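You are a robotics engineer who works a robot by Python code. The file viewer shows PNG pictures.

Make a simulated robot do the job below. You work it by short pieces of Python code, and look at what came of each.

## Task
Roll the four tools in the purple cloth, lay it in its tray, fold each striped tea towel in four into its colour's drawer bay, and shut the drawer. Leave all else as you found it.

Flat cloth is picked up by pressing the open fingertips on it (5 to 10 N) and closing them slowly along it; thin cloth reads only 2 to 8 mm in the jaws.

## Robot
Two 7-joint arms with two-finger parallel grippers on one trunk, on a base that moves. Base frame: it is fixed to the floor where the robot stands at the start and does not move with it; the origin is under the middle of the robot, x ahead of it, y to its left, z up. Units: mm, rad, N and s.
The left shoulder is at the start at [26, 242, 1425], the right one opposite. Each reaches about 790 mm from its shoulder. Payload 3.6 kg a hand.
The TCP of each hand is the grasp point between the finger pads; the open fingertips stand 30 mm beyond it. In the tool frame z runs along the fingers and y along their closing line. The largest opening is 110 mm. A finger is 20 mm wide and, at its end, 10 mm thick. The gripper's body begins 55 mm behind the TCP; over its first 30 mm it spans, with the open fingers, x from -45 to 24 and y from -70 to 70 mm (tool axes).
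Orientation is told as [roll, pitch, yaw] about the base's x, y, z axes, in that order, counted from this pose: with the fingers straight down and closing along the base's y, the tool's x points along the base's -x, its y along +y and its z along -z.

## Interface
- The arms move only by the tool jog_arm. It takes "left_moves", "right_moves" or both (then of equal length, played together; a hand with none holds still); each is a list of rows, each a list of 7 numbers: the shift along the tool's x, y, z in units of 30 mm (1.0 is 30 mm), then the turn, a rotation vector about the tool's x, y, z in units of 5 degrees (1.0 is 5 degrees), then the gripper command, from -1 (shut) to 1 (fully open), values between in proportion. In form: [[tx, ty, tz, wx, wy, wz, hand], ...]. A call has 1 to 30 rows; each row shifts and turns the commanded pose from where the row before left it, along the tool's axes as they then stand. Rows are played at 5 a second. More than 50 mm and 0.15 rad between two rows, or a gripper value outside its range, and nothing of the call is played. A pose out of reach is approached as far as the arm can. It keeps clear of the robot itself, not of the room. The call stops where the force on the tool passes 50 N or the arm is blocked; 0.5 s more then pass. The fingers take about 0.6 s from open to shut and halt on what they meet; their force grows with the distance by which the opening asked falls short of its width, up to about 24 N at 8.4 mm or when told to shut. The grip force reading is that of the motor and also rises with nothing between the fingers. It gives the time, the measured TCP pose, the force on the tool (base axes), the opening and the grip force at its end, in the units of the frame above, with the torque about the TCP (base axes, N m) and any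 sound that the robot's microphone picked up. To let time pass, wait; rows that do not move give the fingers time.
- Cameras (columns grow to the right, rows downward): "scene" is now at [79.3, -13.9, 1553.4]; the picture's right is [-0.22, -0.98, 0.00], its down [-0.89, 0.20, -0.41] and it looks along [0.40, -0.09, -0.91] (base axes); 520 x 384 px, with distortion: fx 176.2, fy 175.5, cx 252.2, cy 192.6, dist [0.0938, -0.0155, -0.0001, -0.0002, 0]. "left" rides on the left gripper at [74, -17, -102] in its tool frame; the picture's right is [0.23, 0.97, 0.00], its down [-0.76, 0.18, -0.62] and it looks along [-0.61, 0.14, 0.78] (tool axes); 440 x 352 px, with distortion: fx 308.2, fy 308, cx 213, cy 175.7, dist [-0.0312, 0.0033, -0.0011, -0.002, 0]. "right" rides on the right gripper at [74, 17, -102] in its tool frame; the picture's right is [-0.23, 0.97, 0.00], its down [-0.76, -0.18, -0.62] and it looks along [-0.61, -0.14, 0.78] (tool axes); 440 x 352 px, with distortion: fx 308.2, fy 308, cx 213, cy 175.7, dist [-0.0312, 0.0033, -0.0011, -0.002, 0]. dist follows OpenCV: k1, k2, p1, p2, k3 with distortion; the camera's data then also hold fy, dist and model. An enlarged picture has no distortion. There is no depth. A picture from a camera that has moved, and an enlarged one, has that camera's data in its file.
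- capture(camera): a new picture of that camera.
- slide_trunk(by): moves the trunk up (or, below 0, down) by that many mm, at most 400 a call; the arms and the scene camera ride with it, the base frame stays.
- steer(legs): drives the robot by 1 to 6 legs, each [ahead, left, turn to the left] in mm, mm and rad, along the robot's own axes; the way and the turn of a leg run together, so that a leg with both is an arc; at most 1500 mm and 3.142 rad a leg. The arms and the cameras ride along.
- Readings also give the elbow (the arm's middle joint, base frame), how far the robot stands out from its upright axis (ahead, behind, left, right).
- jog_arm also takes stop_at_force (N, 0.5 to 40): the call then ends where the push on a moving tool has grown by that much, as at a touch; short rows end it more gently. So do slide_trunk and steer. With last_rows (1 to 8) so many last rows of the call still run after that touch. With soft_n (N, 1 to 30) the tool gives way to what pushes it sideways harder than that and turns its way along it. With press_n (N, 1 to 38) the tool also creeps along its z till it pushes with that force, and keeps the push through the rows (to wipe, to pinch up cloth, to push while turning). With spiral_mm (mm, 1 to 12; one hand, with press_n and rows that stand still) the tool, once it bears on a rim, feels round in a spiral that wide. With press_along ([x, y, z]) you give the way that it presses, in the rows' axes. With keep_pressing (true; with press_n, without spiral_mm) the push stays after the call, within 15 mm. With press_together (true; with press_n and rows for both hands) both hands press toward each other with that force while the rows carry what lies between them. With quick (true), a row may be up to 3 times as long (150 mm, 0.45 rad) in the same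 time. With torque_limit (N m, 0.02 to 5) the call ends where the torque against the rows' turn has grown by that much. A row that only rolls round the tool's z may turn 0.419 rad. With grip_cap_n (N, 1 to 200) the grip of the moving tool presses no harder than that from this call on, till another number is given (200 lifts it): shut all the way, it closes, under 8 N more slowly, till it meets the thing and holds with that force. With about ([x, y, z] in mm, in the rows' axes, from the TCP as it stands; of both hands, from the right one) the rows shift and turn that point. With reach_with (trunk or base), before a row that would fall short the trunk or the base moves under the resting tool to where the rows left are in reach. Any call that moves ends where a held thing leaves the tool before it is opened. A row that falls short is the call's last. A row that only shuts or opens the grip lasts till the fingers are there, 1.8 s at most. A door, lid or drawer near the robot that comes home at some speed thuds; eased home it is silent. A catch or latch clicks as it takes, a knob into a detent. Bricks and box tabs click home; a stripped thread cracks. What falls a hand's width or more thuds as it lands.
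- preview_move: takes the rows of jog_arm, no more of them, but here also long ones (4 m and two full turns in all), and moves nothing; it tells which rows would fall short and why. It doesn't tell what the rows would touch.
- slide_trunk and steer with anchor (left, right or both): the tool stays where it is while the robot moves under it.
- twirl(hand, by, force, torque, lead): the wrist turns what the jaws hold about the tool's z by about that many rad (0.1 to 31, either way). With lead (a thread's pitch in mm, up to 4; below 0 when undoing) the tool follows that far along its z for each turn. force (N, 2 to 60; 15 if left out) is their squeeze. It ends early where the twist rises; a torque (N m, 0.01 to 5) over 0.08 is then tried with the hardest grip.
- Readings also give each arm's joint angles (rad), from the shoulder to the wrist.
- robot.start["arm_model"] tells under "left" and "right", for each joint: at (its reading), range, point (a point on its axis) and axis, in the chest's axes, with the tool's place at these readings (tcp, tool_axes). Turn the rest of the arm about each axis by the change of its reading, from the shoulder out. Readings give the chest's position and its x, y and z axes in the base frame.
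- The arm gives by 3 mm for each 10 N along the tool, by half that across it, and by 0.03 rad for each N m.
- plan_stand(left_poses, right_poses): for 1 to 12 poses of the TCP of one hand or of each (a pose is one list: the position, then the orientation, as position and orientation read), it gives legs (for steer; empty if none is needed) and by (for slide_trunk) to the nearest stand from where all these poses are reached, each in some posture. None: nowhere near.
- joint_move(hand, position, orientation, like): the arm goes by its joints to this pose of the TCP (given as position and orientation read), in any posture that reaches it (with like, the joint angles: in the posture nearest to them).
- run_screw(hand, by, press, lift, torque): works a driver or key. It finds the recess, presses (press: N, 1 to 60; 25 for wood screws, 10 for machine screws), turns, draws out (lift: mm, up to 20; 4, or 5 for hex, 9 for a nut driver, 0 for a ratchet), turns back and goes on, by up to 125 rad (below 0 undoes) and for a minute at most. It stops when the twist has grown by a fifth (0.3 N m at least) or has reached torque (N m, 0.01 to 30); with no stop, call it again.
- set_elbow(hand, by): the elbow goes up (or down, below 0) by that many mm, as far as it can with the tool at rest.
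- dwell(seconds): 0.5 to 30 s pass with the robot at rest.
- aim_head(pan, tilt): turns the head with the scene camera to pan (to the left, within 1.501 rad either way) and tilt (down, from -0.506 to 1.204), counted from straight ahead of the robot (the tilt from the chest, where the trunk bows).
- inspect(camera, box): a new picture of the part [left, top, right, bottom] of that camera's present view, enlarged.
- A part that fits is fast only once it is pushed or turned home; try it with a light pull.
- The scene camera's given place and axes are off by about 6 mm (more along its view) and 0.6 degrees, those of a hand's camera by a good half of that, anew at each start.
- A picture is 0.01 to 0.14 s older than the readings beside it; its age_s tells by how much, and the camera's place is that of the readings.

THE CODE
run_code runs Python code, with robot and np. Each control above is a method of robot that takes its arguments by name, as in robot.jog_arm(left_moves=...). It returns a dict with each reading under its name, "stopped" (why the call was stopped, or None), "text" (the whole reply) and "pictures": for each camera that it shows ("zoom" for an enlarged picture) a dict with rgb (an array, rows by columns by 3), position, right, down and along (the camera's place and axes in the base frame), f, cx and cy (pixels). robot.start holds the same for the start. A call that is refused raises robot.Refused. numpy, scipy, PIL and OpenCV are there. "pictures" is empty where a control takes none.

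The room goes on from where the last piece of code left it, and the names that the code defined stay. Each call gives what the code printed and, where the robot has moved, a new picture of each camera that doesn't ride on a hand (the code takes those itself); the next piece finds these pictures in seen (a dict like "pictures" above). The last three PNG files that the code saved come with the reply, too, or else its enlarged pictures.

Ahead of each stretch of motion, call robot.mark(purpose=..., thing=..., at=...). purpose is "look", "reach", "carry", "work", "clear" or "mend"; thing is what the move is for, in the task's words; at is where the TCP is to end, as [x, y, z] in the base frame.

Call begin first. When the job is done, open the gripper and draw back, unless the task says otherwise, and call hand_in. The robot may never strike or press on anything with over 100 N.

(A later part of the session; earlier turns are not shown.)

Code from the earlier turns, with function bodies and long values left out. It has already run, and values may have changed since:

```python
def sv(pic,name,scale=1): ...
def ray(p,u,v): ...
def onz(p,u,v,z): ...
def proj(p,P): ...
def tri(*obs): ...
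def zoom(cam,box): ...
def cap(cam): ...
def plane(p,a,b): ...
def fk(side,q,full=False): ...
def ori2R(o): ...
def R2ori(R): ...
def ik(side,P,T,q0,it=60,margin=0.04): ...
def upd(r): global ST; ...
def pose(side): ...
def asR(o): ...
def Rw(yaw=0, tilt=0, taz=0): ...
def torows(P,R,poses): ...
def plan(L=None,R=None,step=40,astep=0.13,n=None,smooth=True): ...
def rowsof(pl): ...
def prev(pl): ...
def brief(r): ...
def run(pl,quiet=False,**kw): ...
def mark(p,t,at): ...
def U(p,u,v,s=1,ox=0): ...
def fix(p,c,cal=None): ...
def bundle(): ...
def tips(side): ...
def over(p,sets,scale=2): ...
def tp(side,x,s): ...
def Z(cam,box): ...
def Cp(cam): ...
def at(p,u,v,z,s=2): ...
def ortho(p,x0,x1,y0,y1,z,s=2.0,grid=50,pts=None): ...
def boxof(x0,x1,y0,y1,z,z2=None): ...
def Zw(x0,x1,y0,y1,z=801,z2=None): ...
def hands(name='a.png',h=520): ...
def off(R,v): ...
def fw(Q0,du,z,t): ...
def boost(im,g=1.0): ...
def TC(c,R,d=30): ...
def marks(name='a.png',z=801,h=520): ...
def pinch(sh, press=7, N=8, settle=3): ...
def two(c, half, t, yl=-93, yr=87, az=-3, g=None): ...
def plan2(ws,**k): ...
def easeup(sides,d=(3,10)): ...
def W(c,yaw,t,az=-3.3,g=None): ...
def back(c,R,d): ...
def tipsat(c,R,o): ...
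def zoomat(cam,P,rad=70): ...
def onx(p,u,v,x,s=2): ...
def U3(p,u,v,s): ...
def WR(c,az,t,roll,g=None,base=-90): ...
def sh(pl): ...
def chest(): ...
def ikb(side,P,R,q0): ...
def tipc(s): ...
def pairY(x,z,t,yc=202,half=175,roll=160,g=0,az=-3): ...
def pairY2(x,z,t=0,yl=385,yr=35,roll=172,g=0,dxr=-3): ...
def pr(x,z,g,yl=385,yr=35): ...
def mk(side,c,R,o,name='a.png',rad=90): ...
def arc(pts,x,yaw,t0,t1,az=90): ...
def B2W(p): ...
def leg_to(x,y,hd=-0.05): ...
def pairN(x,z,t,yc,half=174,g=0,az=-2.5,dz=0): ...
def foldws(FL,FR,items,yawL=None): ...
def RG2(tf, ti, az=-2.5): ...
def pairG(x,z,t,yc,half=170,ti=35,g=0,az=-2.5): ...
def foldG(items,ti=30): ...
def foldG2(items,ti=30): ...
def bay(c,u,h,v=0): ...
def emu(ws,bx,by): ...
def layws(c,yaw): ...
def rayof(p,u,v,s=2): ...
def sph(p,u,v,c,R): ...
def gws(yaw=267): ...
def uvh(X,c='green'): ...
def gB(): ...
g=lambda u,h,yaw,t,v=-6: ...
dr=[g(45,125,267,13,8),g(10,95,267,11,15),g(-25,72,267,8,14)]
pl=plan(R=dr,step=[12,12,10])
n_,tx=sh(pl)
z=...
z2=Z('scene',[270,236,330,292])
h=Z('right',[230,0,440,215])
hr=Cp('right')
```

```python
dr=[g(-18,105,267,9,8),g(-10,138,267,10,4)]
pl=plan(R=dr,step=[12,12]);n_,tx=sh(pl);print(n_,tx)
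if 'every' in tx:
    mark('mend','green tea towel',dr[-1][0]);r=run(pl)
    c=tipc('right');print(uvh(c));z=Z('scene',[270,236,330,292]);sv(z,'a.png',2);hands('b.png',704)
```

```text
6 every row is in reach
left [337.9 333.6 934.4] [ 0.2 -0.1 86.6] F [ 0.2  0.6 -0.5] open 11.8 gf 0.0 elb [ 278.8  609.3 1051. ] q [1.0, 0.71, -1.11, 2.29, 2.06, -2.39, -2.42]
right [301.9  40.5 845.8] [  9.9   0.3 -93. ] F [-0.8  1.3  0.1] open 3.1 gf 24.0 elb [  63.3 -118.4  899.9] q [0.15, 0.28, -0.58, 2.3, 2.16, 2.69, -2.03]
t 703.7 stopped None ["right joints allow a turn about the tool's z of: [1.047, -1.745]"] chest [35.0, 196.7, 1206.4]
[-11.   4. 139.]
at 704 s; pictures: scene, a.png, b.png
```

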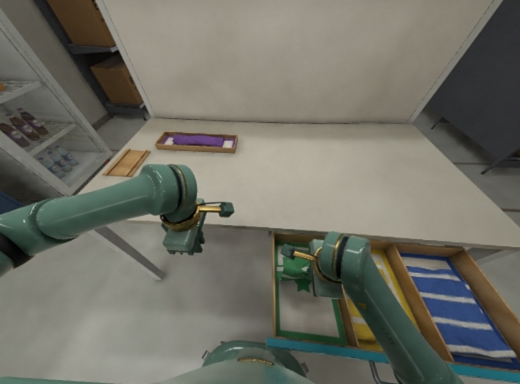

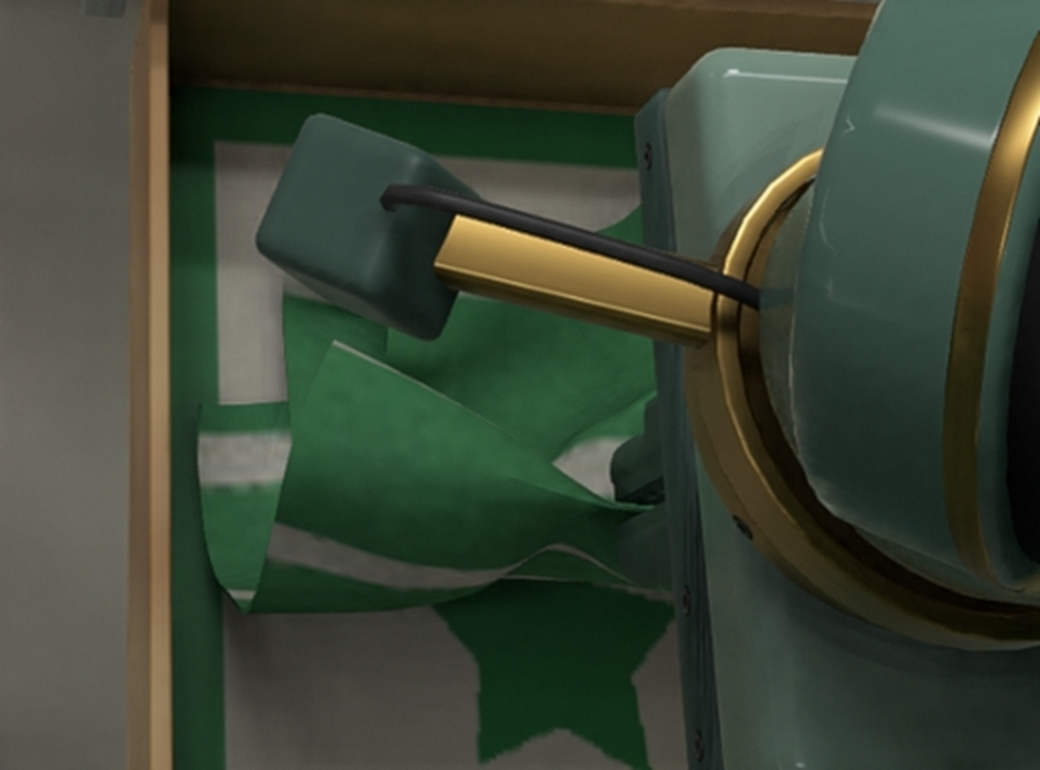

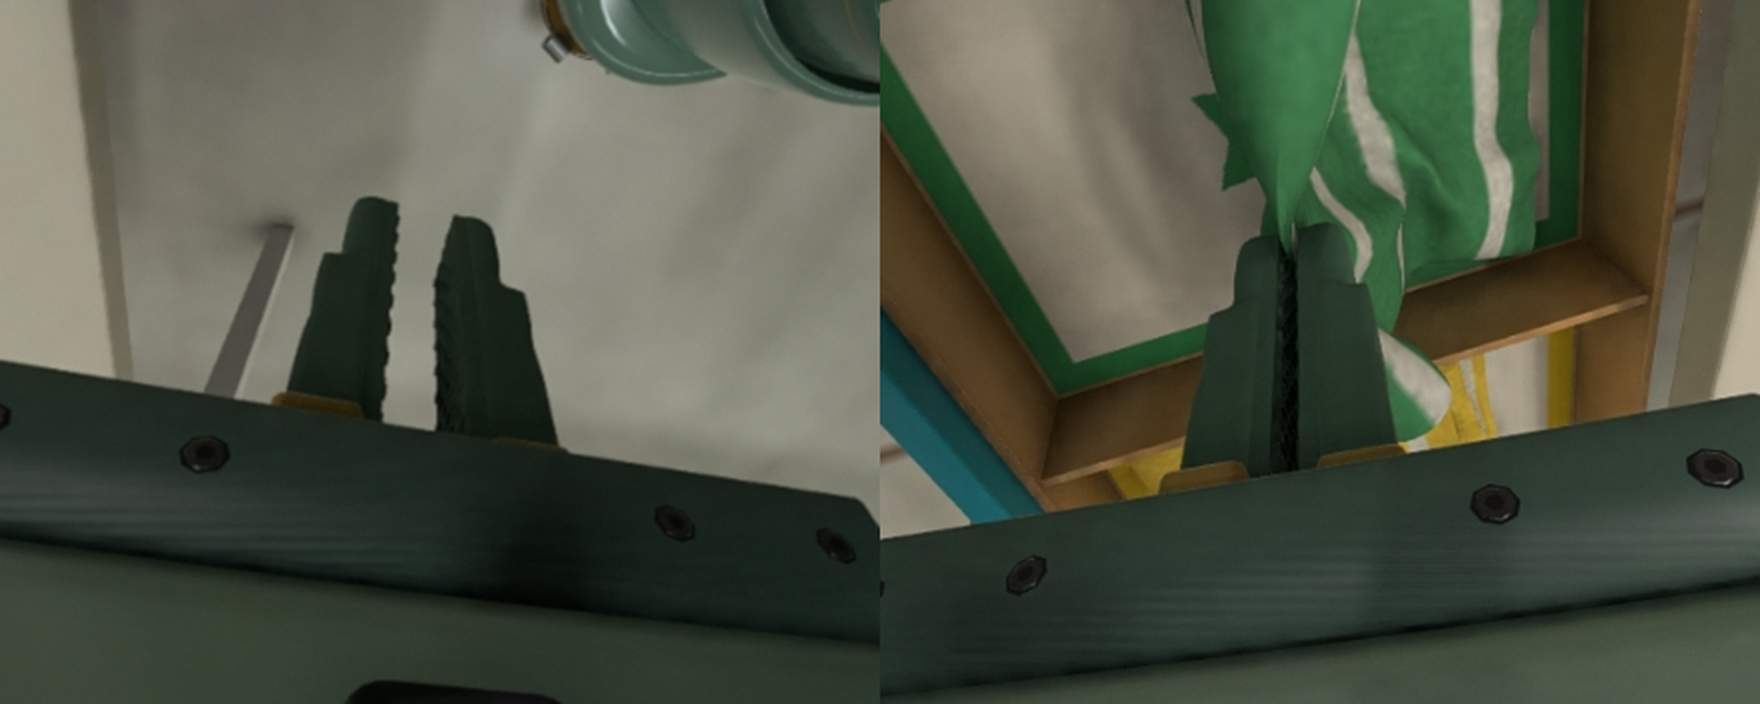

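```python
hr=Cp('right')
for uv in ((201,405),(283,293),(388,330),(638,208),(245,612),(170,87),(222,760)): print(uv,uvh(at(z,*uv,680)))
for uv in ((1535,0),(1530,125),(1535,248),(1410,275),(1580,240),(1060,398)): print(uv,uvh(onz(hr,(uv[0]-880)/2,uv[1]/2,680)))
h=Z('right',[140,0,360,170]);sv(h,'b.png',2)
```

```text
(201, 405) [50. 83.  3.]
(283, 293) [81. 61.  3.]
(388, 330) [73. 33.  3.]
(638, 208) [112. -36.   3.]
(245, 612) [ 1. 72.  3.]
(170, 87) [137.  90.   3.]
(222, 760) [-32.  79.   3.]
(1535, 0) [117.  17.   3.]
(1530, 125) [114. -35.   3.]
(1535, 248) [ 115. -101.    3.]
(1410, 275) [ 48. -95.   3.]
(1580, 240) [ 140. -104.    3.]
(1060, 398) [-146. -106.    3.]
at 704 s; pictures: b.png
```

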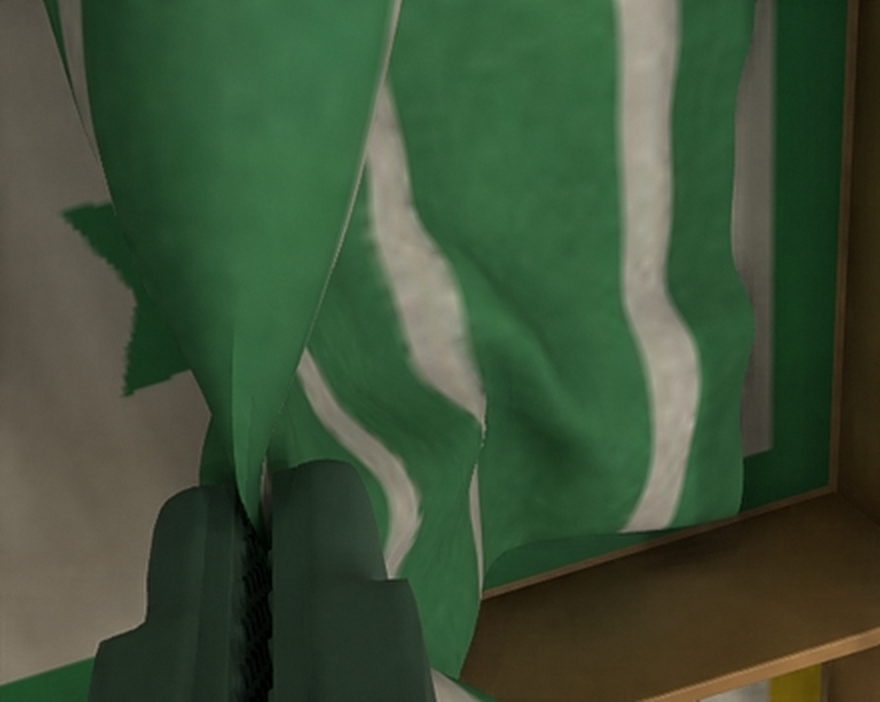

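```python
dr=[g(-42,100,267,6,5),g(-72,55,267,0,6),g(-95,28,267,-5,6),g(-121,22,267,-8,6)]
rel=[W(bay('green',-122,21,6),267,-8,-3,10),W(bay('green',-120,60,6),267,-5,-3,10),W(bay('green',-100,125,6),267,0,-3,10)]
print(sh(plan(R=dr+rel,step=100,smooth=False)))
pl=plan(R=dr,step=[14,14,10,7]);n_,tx=sh(pl);print(n_,tx)
if 'every' in tx:
    mark('carry','green tea towel',dr[-1][0]);r=run(pl)
    c=tipc('right');print(uvh(c));z=Zw(150,470,-90,150,680);sv(z,'a.png',2);hands('b.png',704)
```

```text
(7, 'every row is in reach')
16 every row is in reach
left [337.7 333.7 934.5] [ 0.2 -0.1 86.6] F [ 0.5 -0.2  0.1] open 11.8 gf 0.0 elb [ 278.8  609.3 1051. ] q [1.0, 0.71, -1.11, 2.29, 2.06, -2.39, -2.42]
right [203.7  48.  729.1] [ -7.4   0.  -93.3] F [1.9 0.4 5.4] open 3.1 gf 23.8 elb [-32.5 -79.3 898.7] q [-0.18, 0.16, -0.48, 2.08, 2.33, 2.34, -1.92]
t 707.7 stopped None ["right joints allow a turn about the tool's z of: [0.524, -1.745]"] chest [34.7, 196.9, 1206.5]
[-119.    6.   22.]
at 708 s; pictures: scene, a.png, b.png
```

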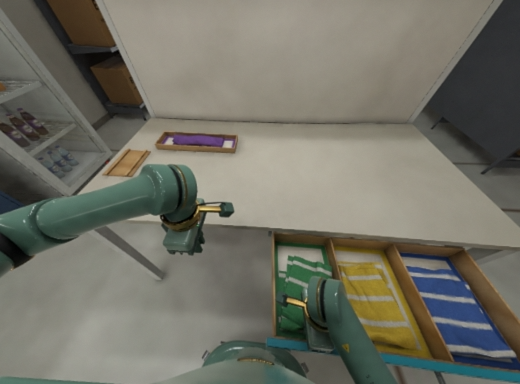

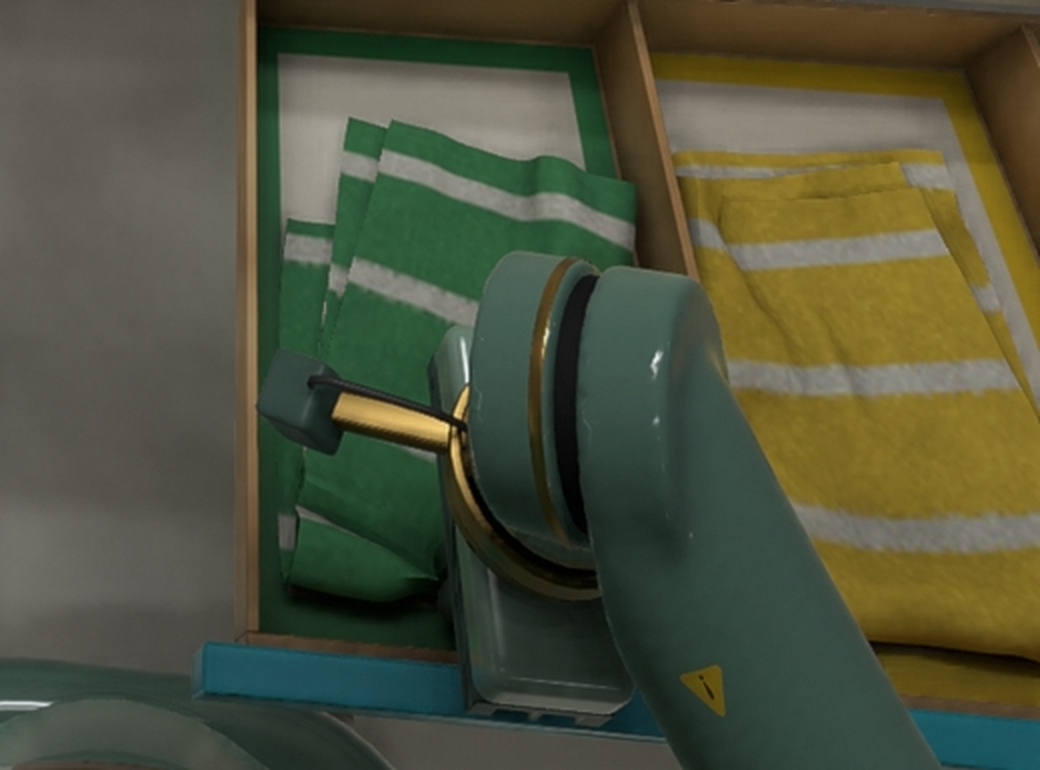

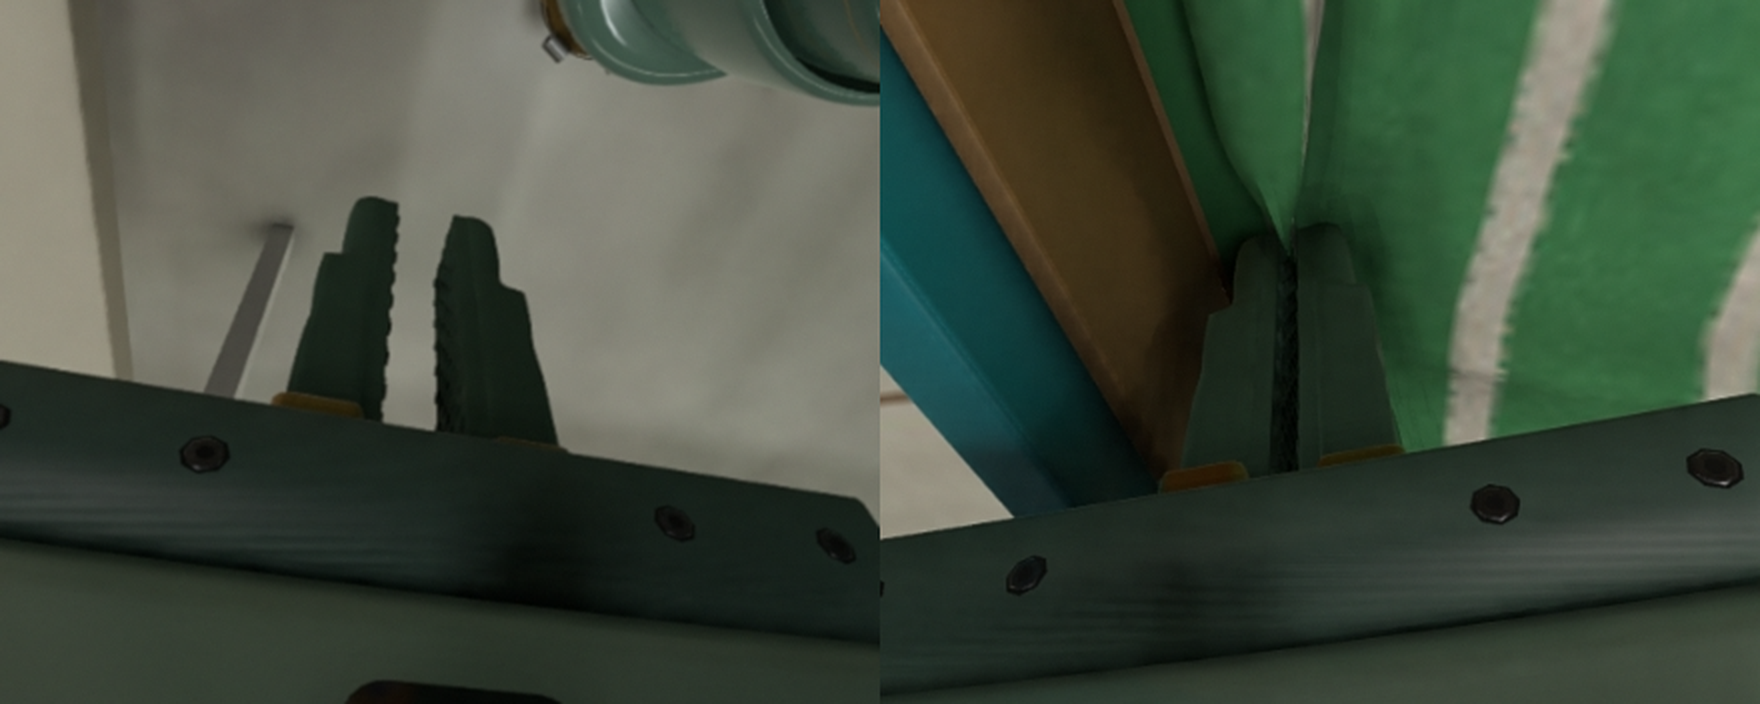

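```python
for uv in ((288,220),(349,118),(391,121),(635,185),(288,585),(258,27),(258,630)): print(uv,uvh(at(z,*uv,681)))
print(uvh(at(z,205,645,770)),uvh(at(z,460,665,770)),uvh(at(z,245,635,738)))
```

```text
(288, 220) [31. 75.  4.]
(349, 118) [87. 40.  4.]
(391, 121) [88. 17.  4.]
(635, 185) [  63. -108.    4.]
(288, 585) [-123.   78.    4.]
(258, 27) [137.  90.   4.]
(258, 630) [-140.   91.    4.]
[-151.  118.   93.] [-149.   25.   93.] [-145.  101.   61.]
at 708 s; pictures: none, as the robot has not moved
```

```python
rel=[W(bay('green',-119,23,6),267,-8,-3,10),W(bay('green',-120,34,6),267,-8,-3,12),W(bay('green',-116,75,6),267,-4,-3,12),W(bay('green',-70,125,0),290,4,-3,20),W(bay('green',20,125,0),345,14,-3,36),W(bay('green',50,95,15),357,15,-3,36)]
pl=plan(R=rel,step=[3,6,20,25,30,25],astep=0.14,n=[2,0,0,0,0,0],smooth=False);n_,tx=sh(pl);print(n_,tx)
if 'every' in tx:
    mark('clear','green tea towel',rel[2][0]);r=run(plan(R=rel[:3],step=[3,6,20],n=[2,0,0],smooth=False))
    z=Zw(150,470,-90,150,690);sv(z,'a.png',2);hands('b.png',704)
```

```text
20 every row is in reach
left [337.7 333.6 934.5] [ 0.2 -0.1 86.6] F [0.2 0.  0.2] open 11.8 gf 0.1 elb [ 278.8  609.3 1051. ] q [1.0, 0.71, -1.11, 2.29, 2.06, -2.39, -2.42]
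right [203.1  48.1 779. ] [ -4.4  -0.1 -92.7] F [0.3 0.9 1.2] open 11.9 gf 0.1 elb [ -17.6 -110.2  900.9] q [-0.12, 0.27, -0.59, 2.26, 2.23, 2.58, -1.95]
t 710.6 stopped None ["right joints allow a turn about the tool's z of: [1.047, -1.745]"] chest [34.7, 196.7, 1206.4]
at 711 s; pictures: scene, a.png, b.png
```

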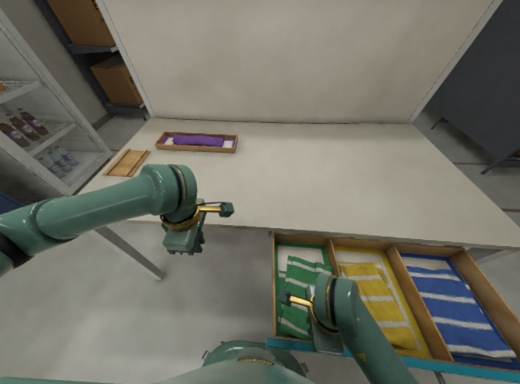

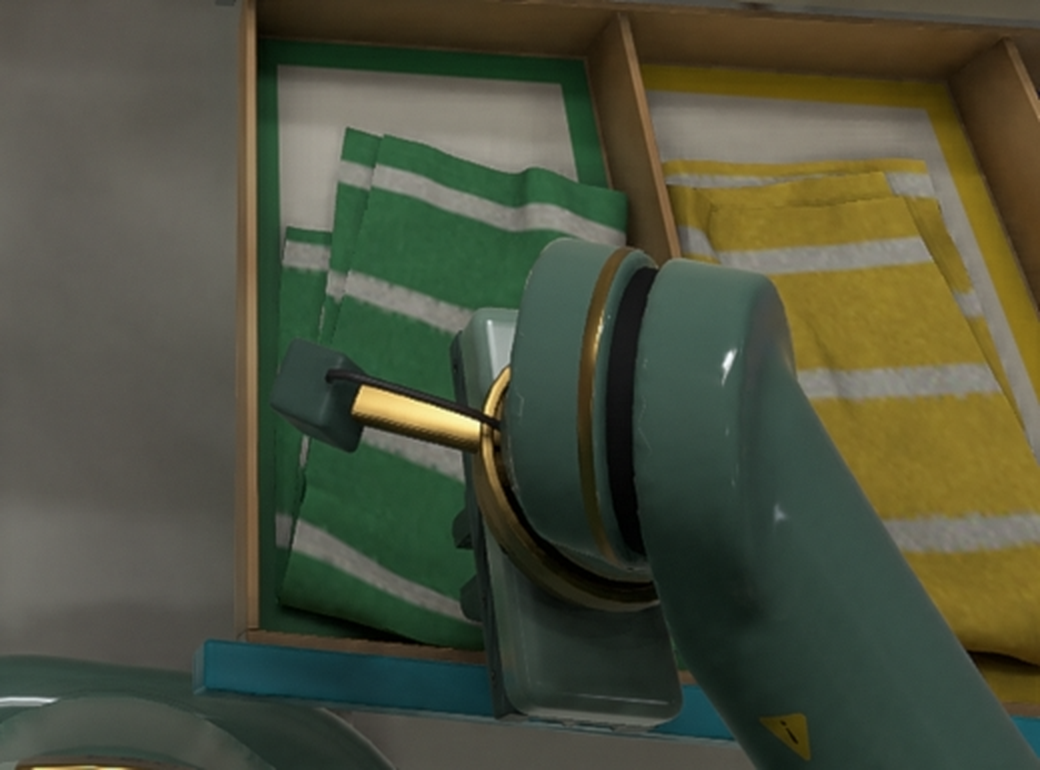

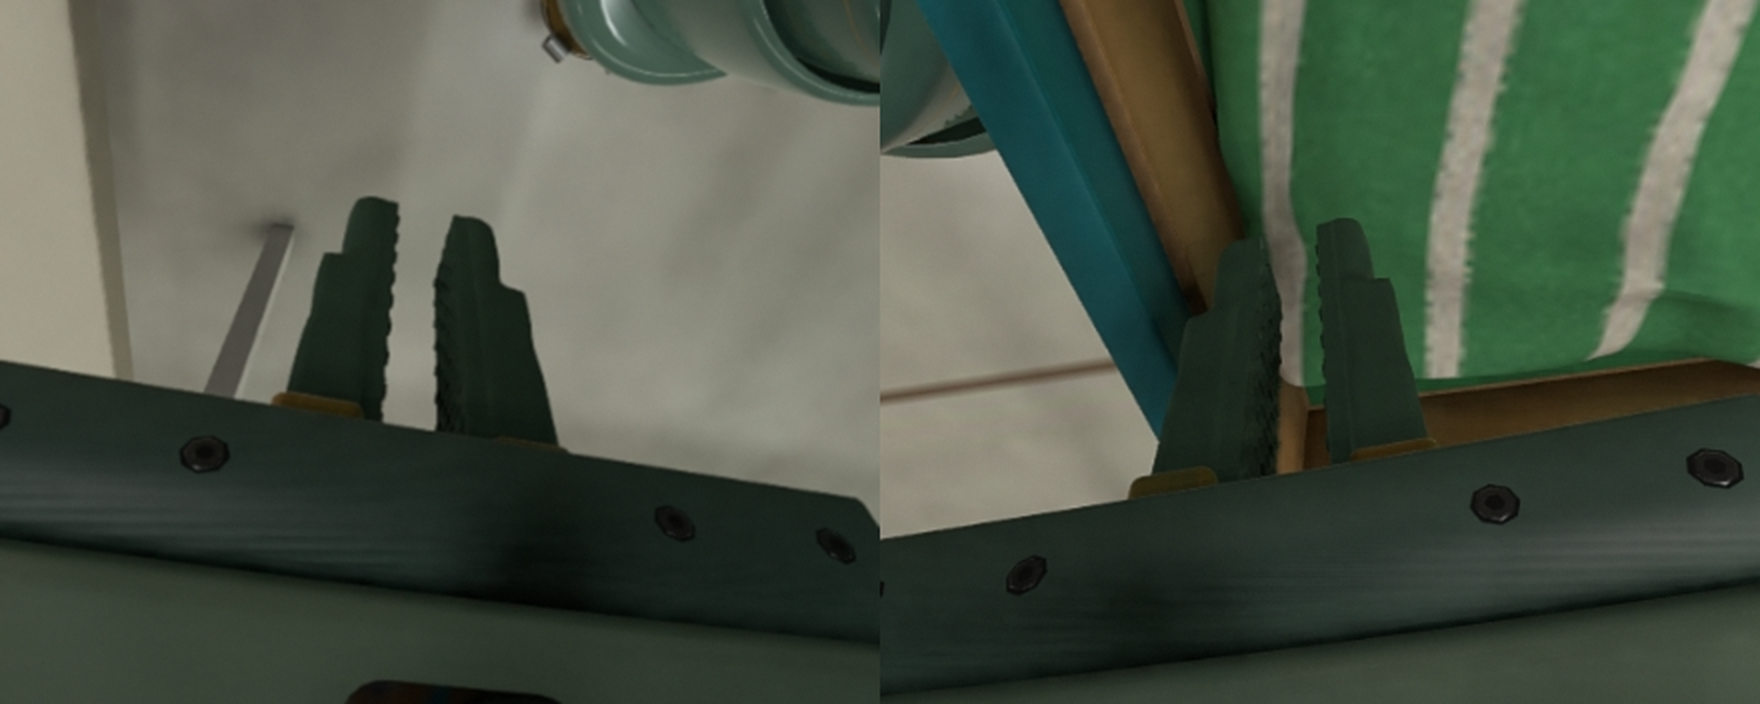

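```python
z=Zw(300,440,-80,140,690);sv(z,'a.png',2)
ortho(z,300,440,-80,140,692,4.5).save('b.png')
```

```text
at 711 s; pictures: a.png, b.png
```

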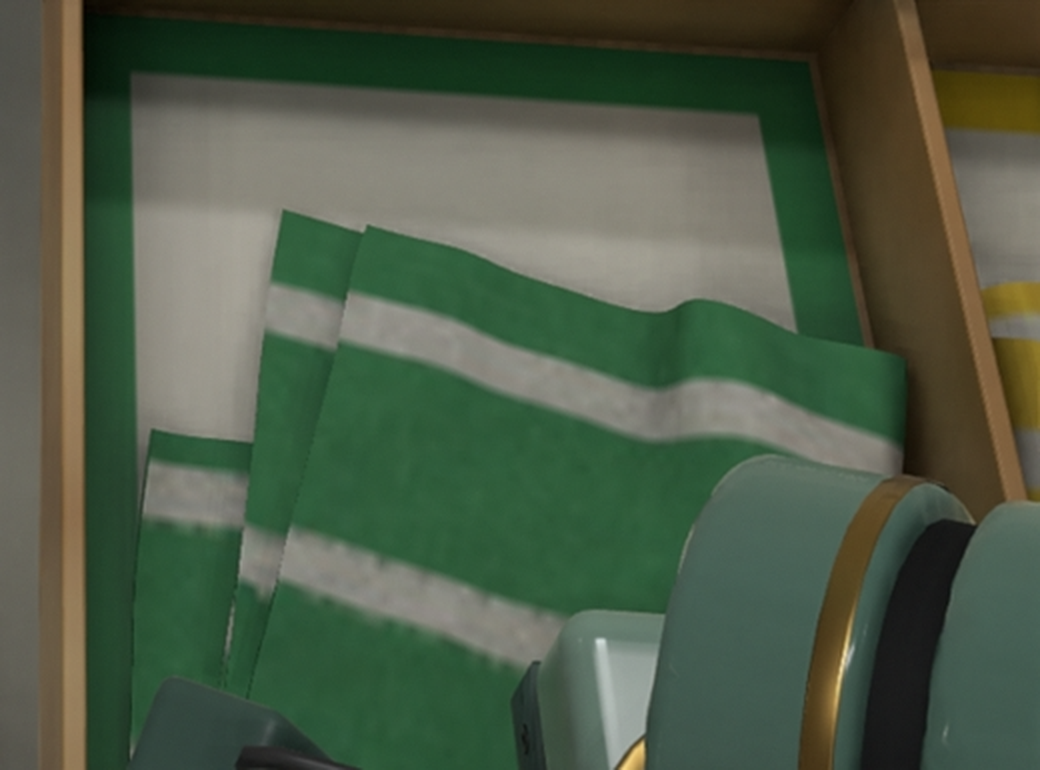

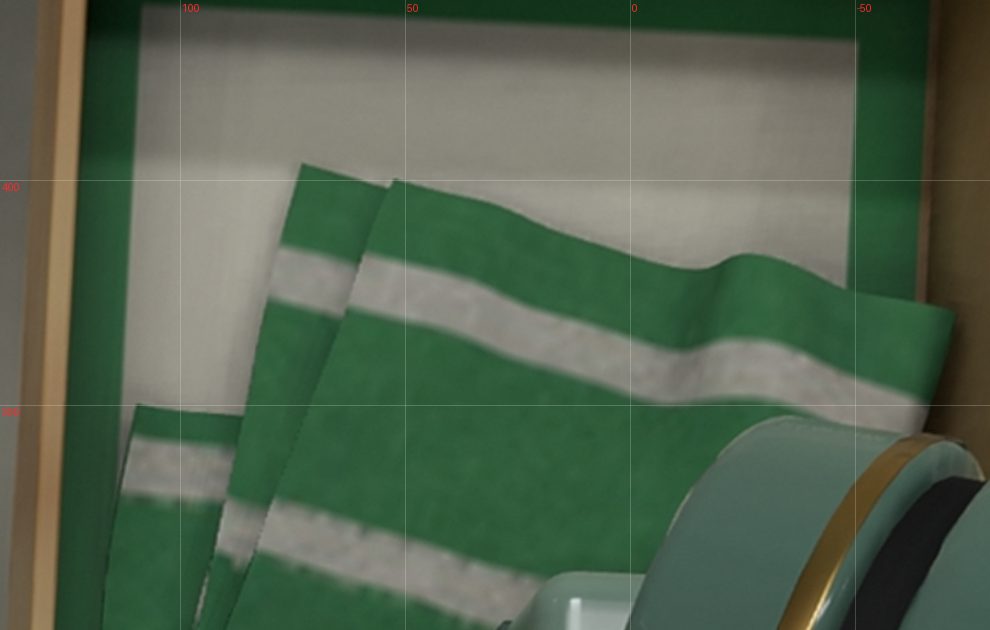

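```python
cP=np.array([389.3,51.8,697.]);RP=Rw(342,14,-18)
ws=[W(bay('green',-60,112,8),285,4,-3,18),W(bay('green',20,100,14),325,12,-14,24),(TC(back(cP,RP,28),RP),RP,24)]
post=[(TC(cP+[0,0,-8],RP),RP,24),W(cP+[-22,25,55],350,14,-10,0),W(cP+[-14,44,0],354,14,-6,0),W(cP+[-40,44,90],354,14,-6,0)]
print(sh(plan(R=ws+post,step=100,astep=0.4,smooth=False)))
pl=plan(R=ws,step=[28,28,18],astep=0.14);n_,tx=sh(pl);print(n_,tx)
if 'every' in tx:
    mark('mend','green tea towel',TC(cP,RP));r=run(pl)
    h=mk('right',cP+[0,0,-5],RP,24,'a.png',70);z=Zw(150,470,-90,150,690);sv(z,'b.png',2)
```

```text
(8, 'every row is in reach')
13 every row is in reach
left [337.7 333.6 934.6] [ 0.2 -0.1 86.6] F [ 0.2  0.  -0.9] open 11.8 gf 0.1 elb [ 278.8  609.3 1051. ] q [1.0, 0.71, -1.11, 2.29, 2.06, -2.39, -2.42]
right [376.5  55.9 753.8] [  0.1 -13.9 -17.8] F [-0.6  0.1 -0.8] open 23.8 gf 0.0 elb [ 118.7 -124.6  912.4] q [0.35, 0.3, -0.79, 1.83, 2.63, 2.02, -2.75]
t 713.8 stopped None ["right joints allow a turn about the tool's z of: [1.396, -0.524]"] chest [34.7, 196.8, 1206.4]
at 714 s; pictures: scene, a.png, b.png
```

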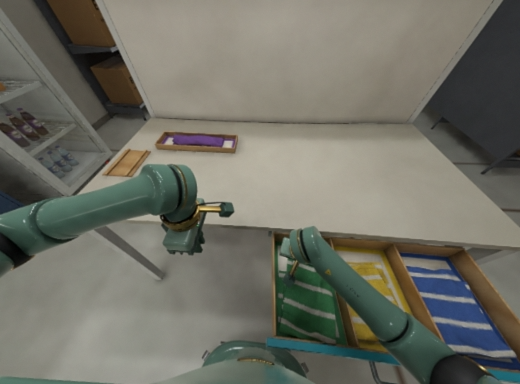

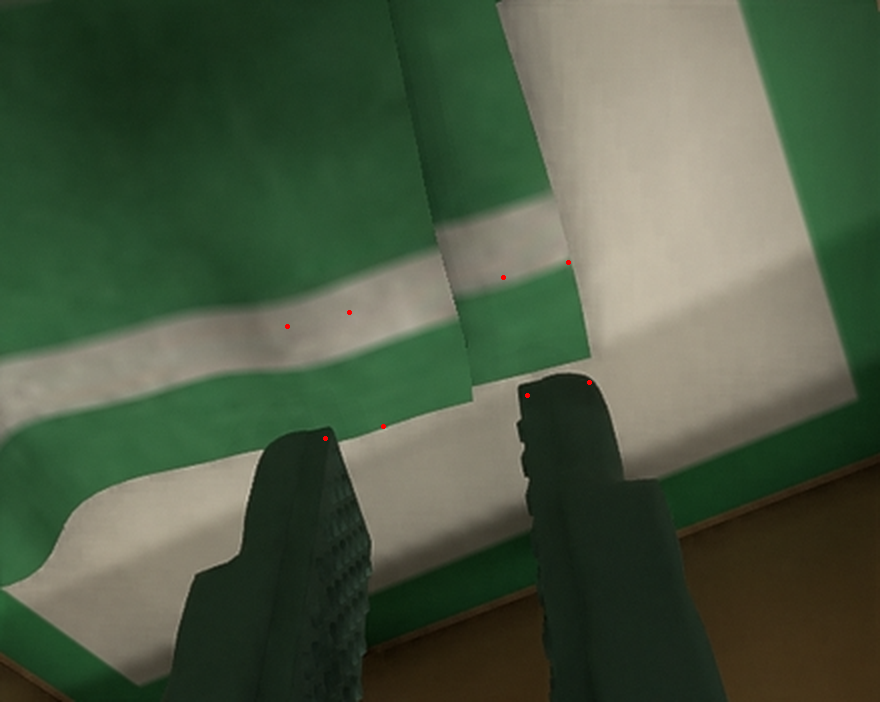

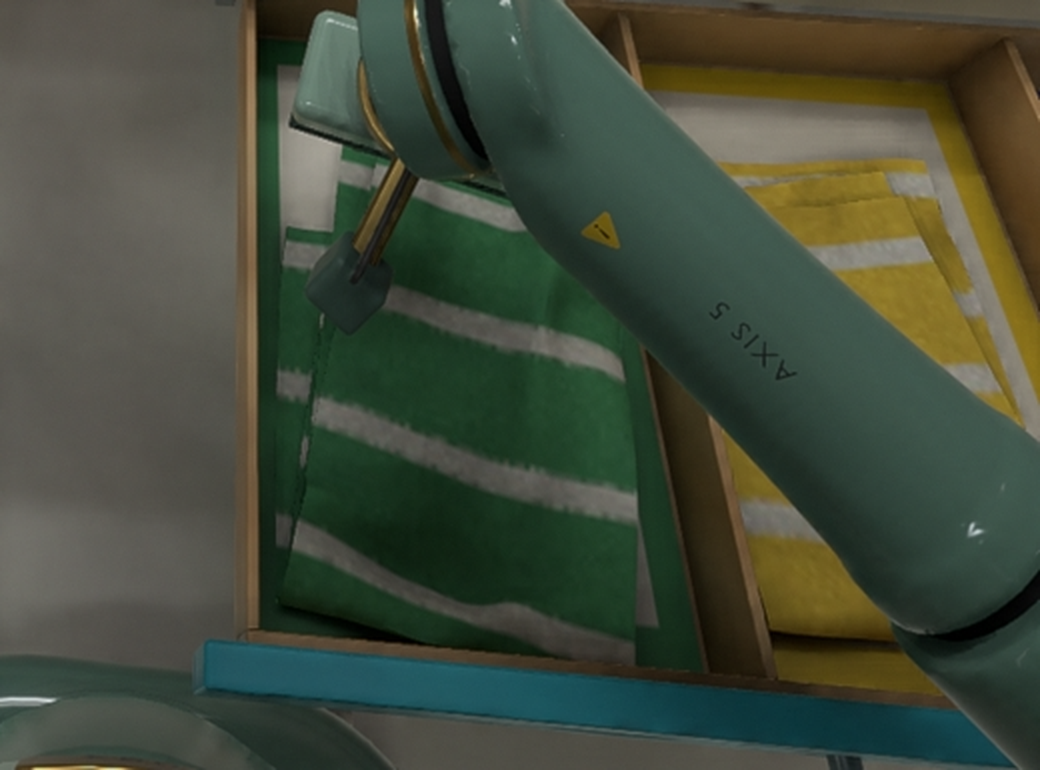

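```python
r=run(plan(R=[(TC(cP+[0.5,0,1],RP),RP,24)],step=10,smooth=False))
r=pinch({'right':5},press=6,N=6)
print(tipc('right'))
easeup(['right'],(3,16))
z=Zw(150,470,-90,150,690);sv(z,'a.png',2);hands('b.png',704)
```

```text
left [337.8 333.7 934.5] [ 0.2 -0.1 86.6] F [-0.3  0.6 -0.3] open 11.8 gf 0.0 elb [ 278.8  609.3 1051. ] q [1.0, 0.71, -1.11, 2.29, 2.06, -2.39, -2.42]
right [381.2  53.7 727.1] [  0.1 -13.8 -18.3] F [0.6 0.5 0.4] open 23.8 gf 0.1 elb [ 113.1 -116.7  904.1] q [0.32, 0.27, -0.76, 1.74, 2.66, 1.89, -2.72]
t 714.8 stopped None ["right joints allow a turn about the tool's z of: [1.396, -0.524]"] chest [34.8, 196.8, 1206.4]
left [337.3 333.7 934.6] [ 0.2 -0.1 86.6] F [-0.7  0.4 -0.8] open 11.8 gf 0.0 elb [ 278.8  609.3 1051. ] q [1.0, 0.71, -1.11, 2.29, 2.06, -2.39, -2.42]
right [384.6  58.  726.6] [  0.2 -14.3 -18.3] F [-1.5 -0.4  7.3] open 2.5 gf 23.7 elb [ 115.9 -112.   908.6] q [0.32, 0.26, -0.76, 1.72, 2.65, 1.88, -2.71]
t 718.4 stopped None ["right joints allow a turn about the tool's z of: [1.396, -0.524]"] chest [34.5, 195.0, 1207.5]
[391.7  55.8 697.5]
left [337.8 333.6 934.6] [ 0.2 -0.1 86.6] F [-0.3 -0.2  0.5] open 11.8 gf 0.2 elb [ 278.8  609.3 1051. ] q [1.0, 0.71, -1.11, 2.29, 2.06, -2.39, -2.42]
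right [384.   58.9 738.8] [  0.3 -14.  -18.2] F [ 0.2 -0.6  0.5] open 1.8 gf 23.4 elb [ 116.8 -117.5  908.6] q [0.34, 0.28, -0.77, 1.76, 2.65, 1.94, -2.73]
t 720.2 stopped None ["right joints allow a turn about the tool's z of: [1.396, -0.524]"] chest [35.1, 195.0, 1207.4]
at 720 s; pictures: scene, a.png, b.png
```

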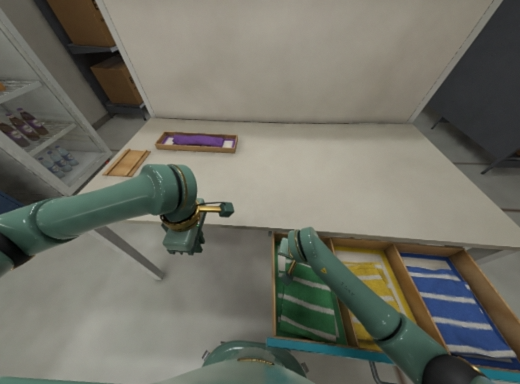

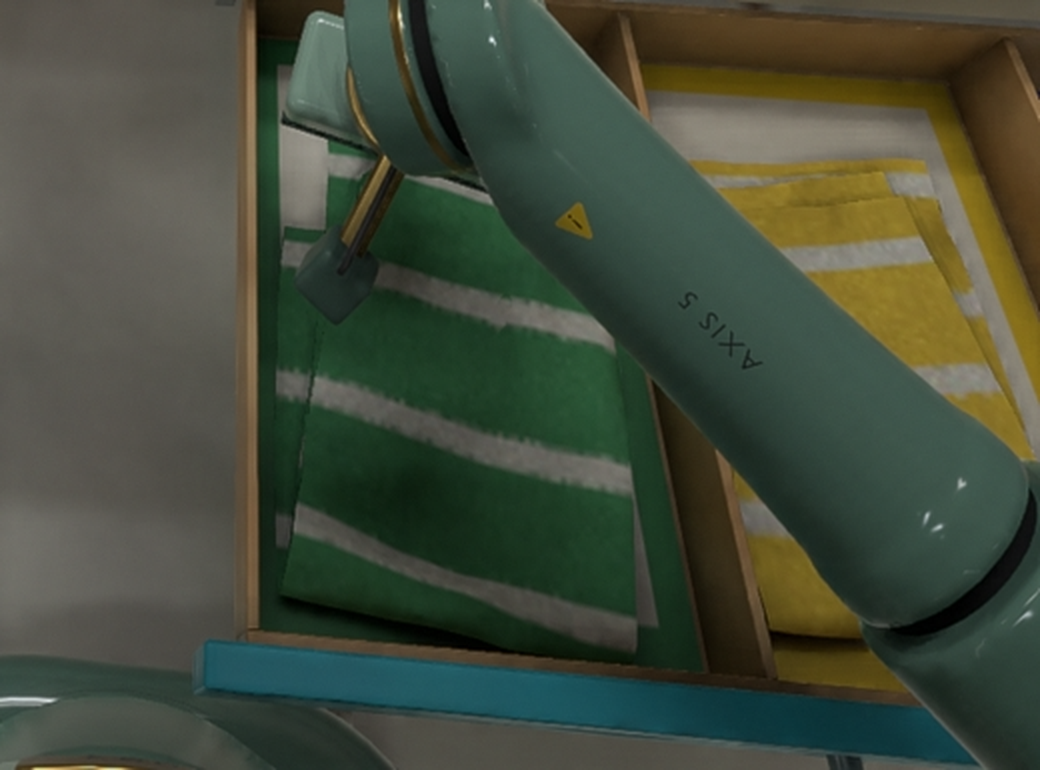

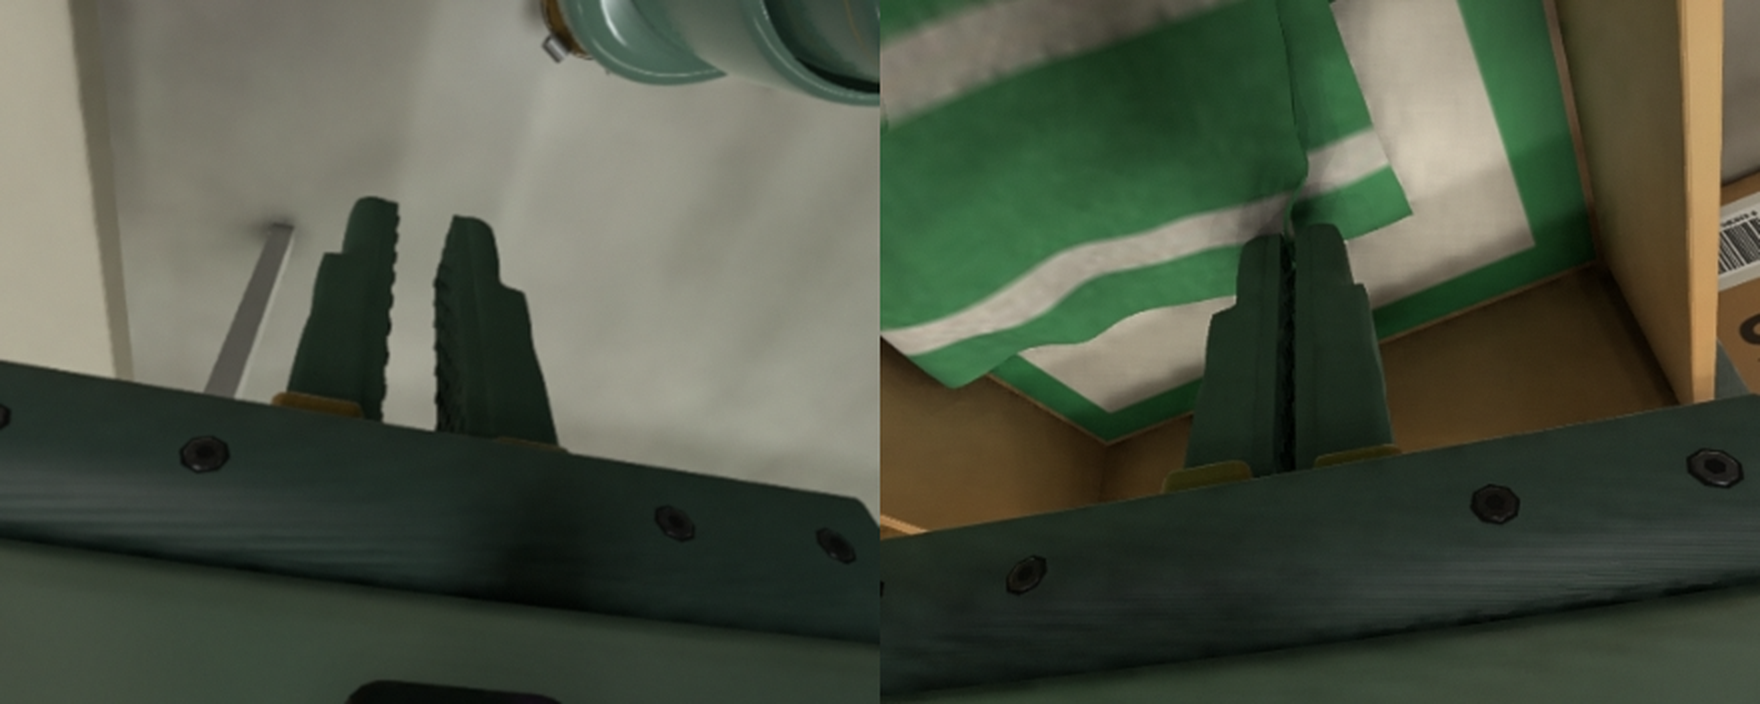

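```python
c=tipc('right');print(c)
ws=[W([384,78,708],348,14,-12,0),W([372,97,706],354,14,-6,0)]
pl=plan(R=ws,step=7);n_,tx=sh(pl);print(n_,tx)
if 'every' in tx:
    mark('work','green tea towel',ws[-1][0]);r=run(pl)
    z=Zw(150,470,-90,150,690);sv(z,'a.png',2);hands('b.png',704)
```

```text
[391.   56.8 709.7]
8 every row is in reach
left [337.8 333.7 934.5] [ 0.2 -0.1 86.6] F [-0.1 -0.1 -1. ] open 11.8 gf 0.0 elb [ 278.8  609.3 1051. ] q [1.0, 0.71, -1.11, 2.29, 2.06, -2.39, -2.42]
right [364.7  96.4 734.3] [ -0.2 -14.   -6.1] F [-0.5 -0.3 -0.4] open 1.8 gf 23.6 elb [ 121.9 -106.5  905.7] q [0.34, 0.26, -0.87, 1.77, 2.65, 1.91, -2.82]
t 722.5 stopped None ["right joints allow a turn about the tool's z of: [1.396, -0.349]"] chest [35.1, 195.0, 1207.4]
at 723 s; pictures: scene, a.png, b.png
```

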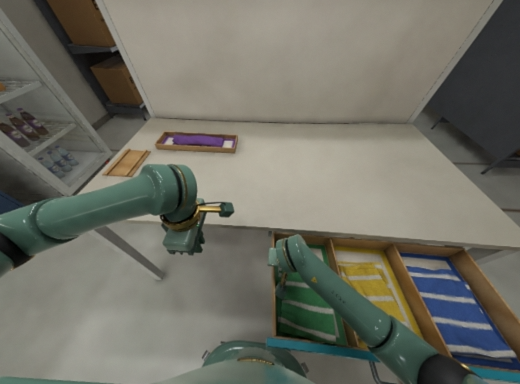

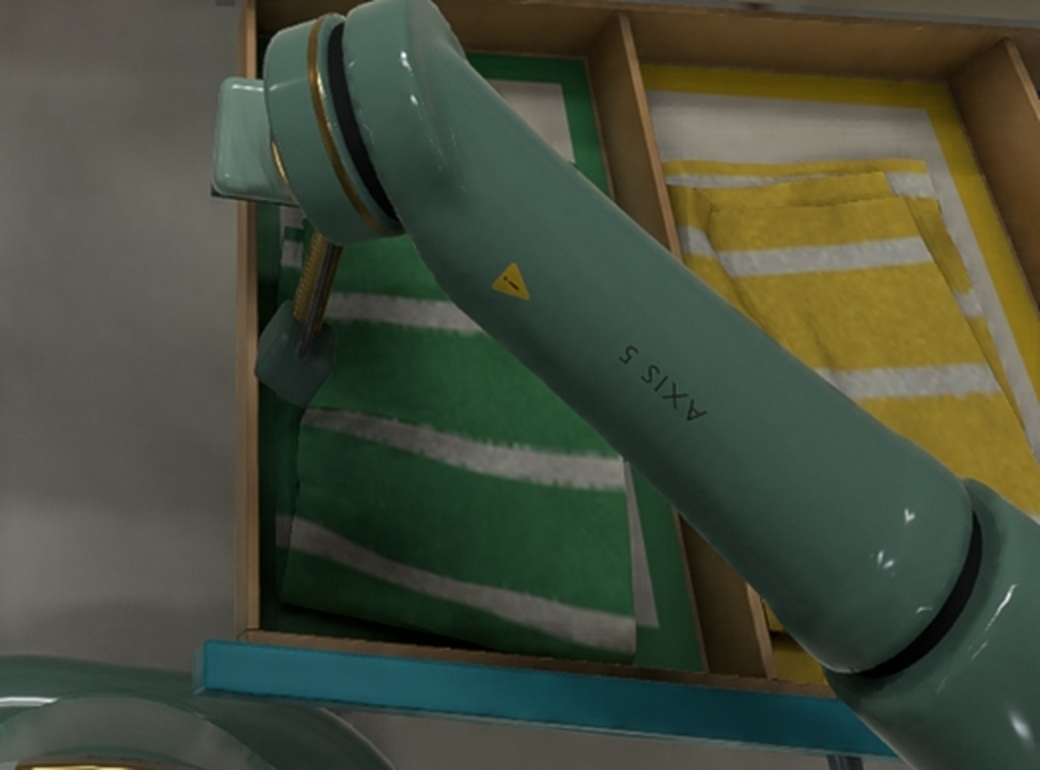

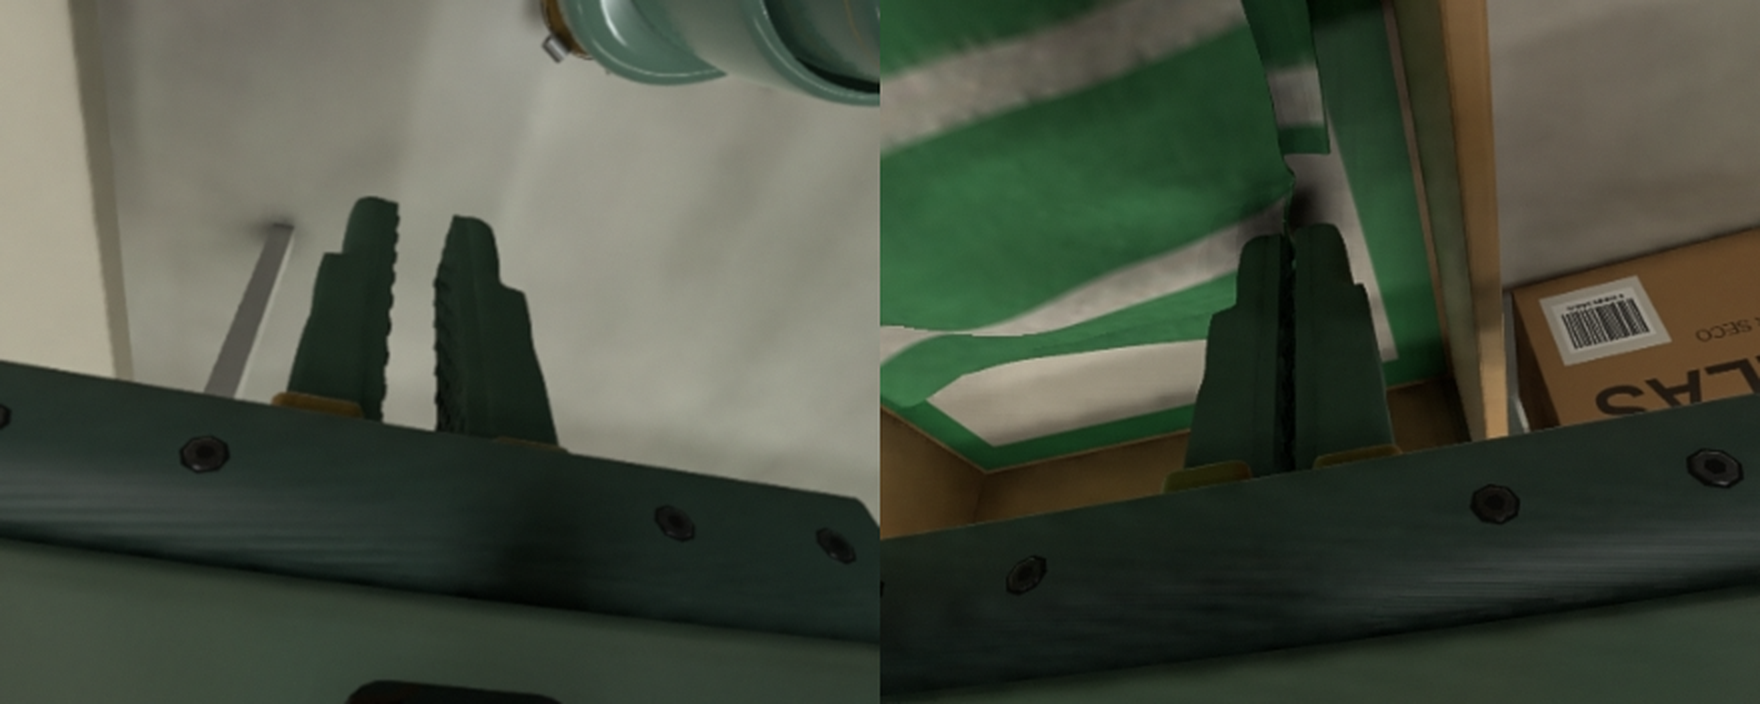

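```python
hr=Cp('right');h=Z('right',[0,20,280,240]);sv(h,'a.png',2)
ortho(hr,310,460,-80,135,694,4.5).save('b.png')
```

```text
at 723 s; pictures: a.png, b.png
```

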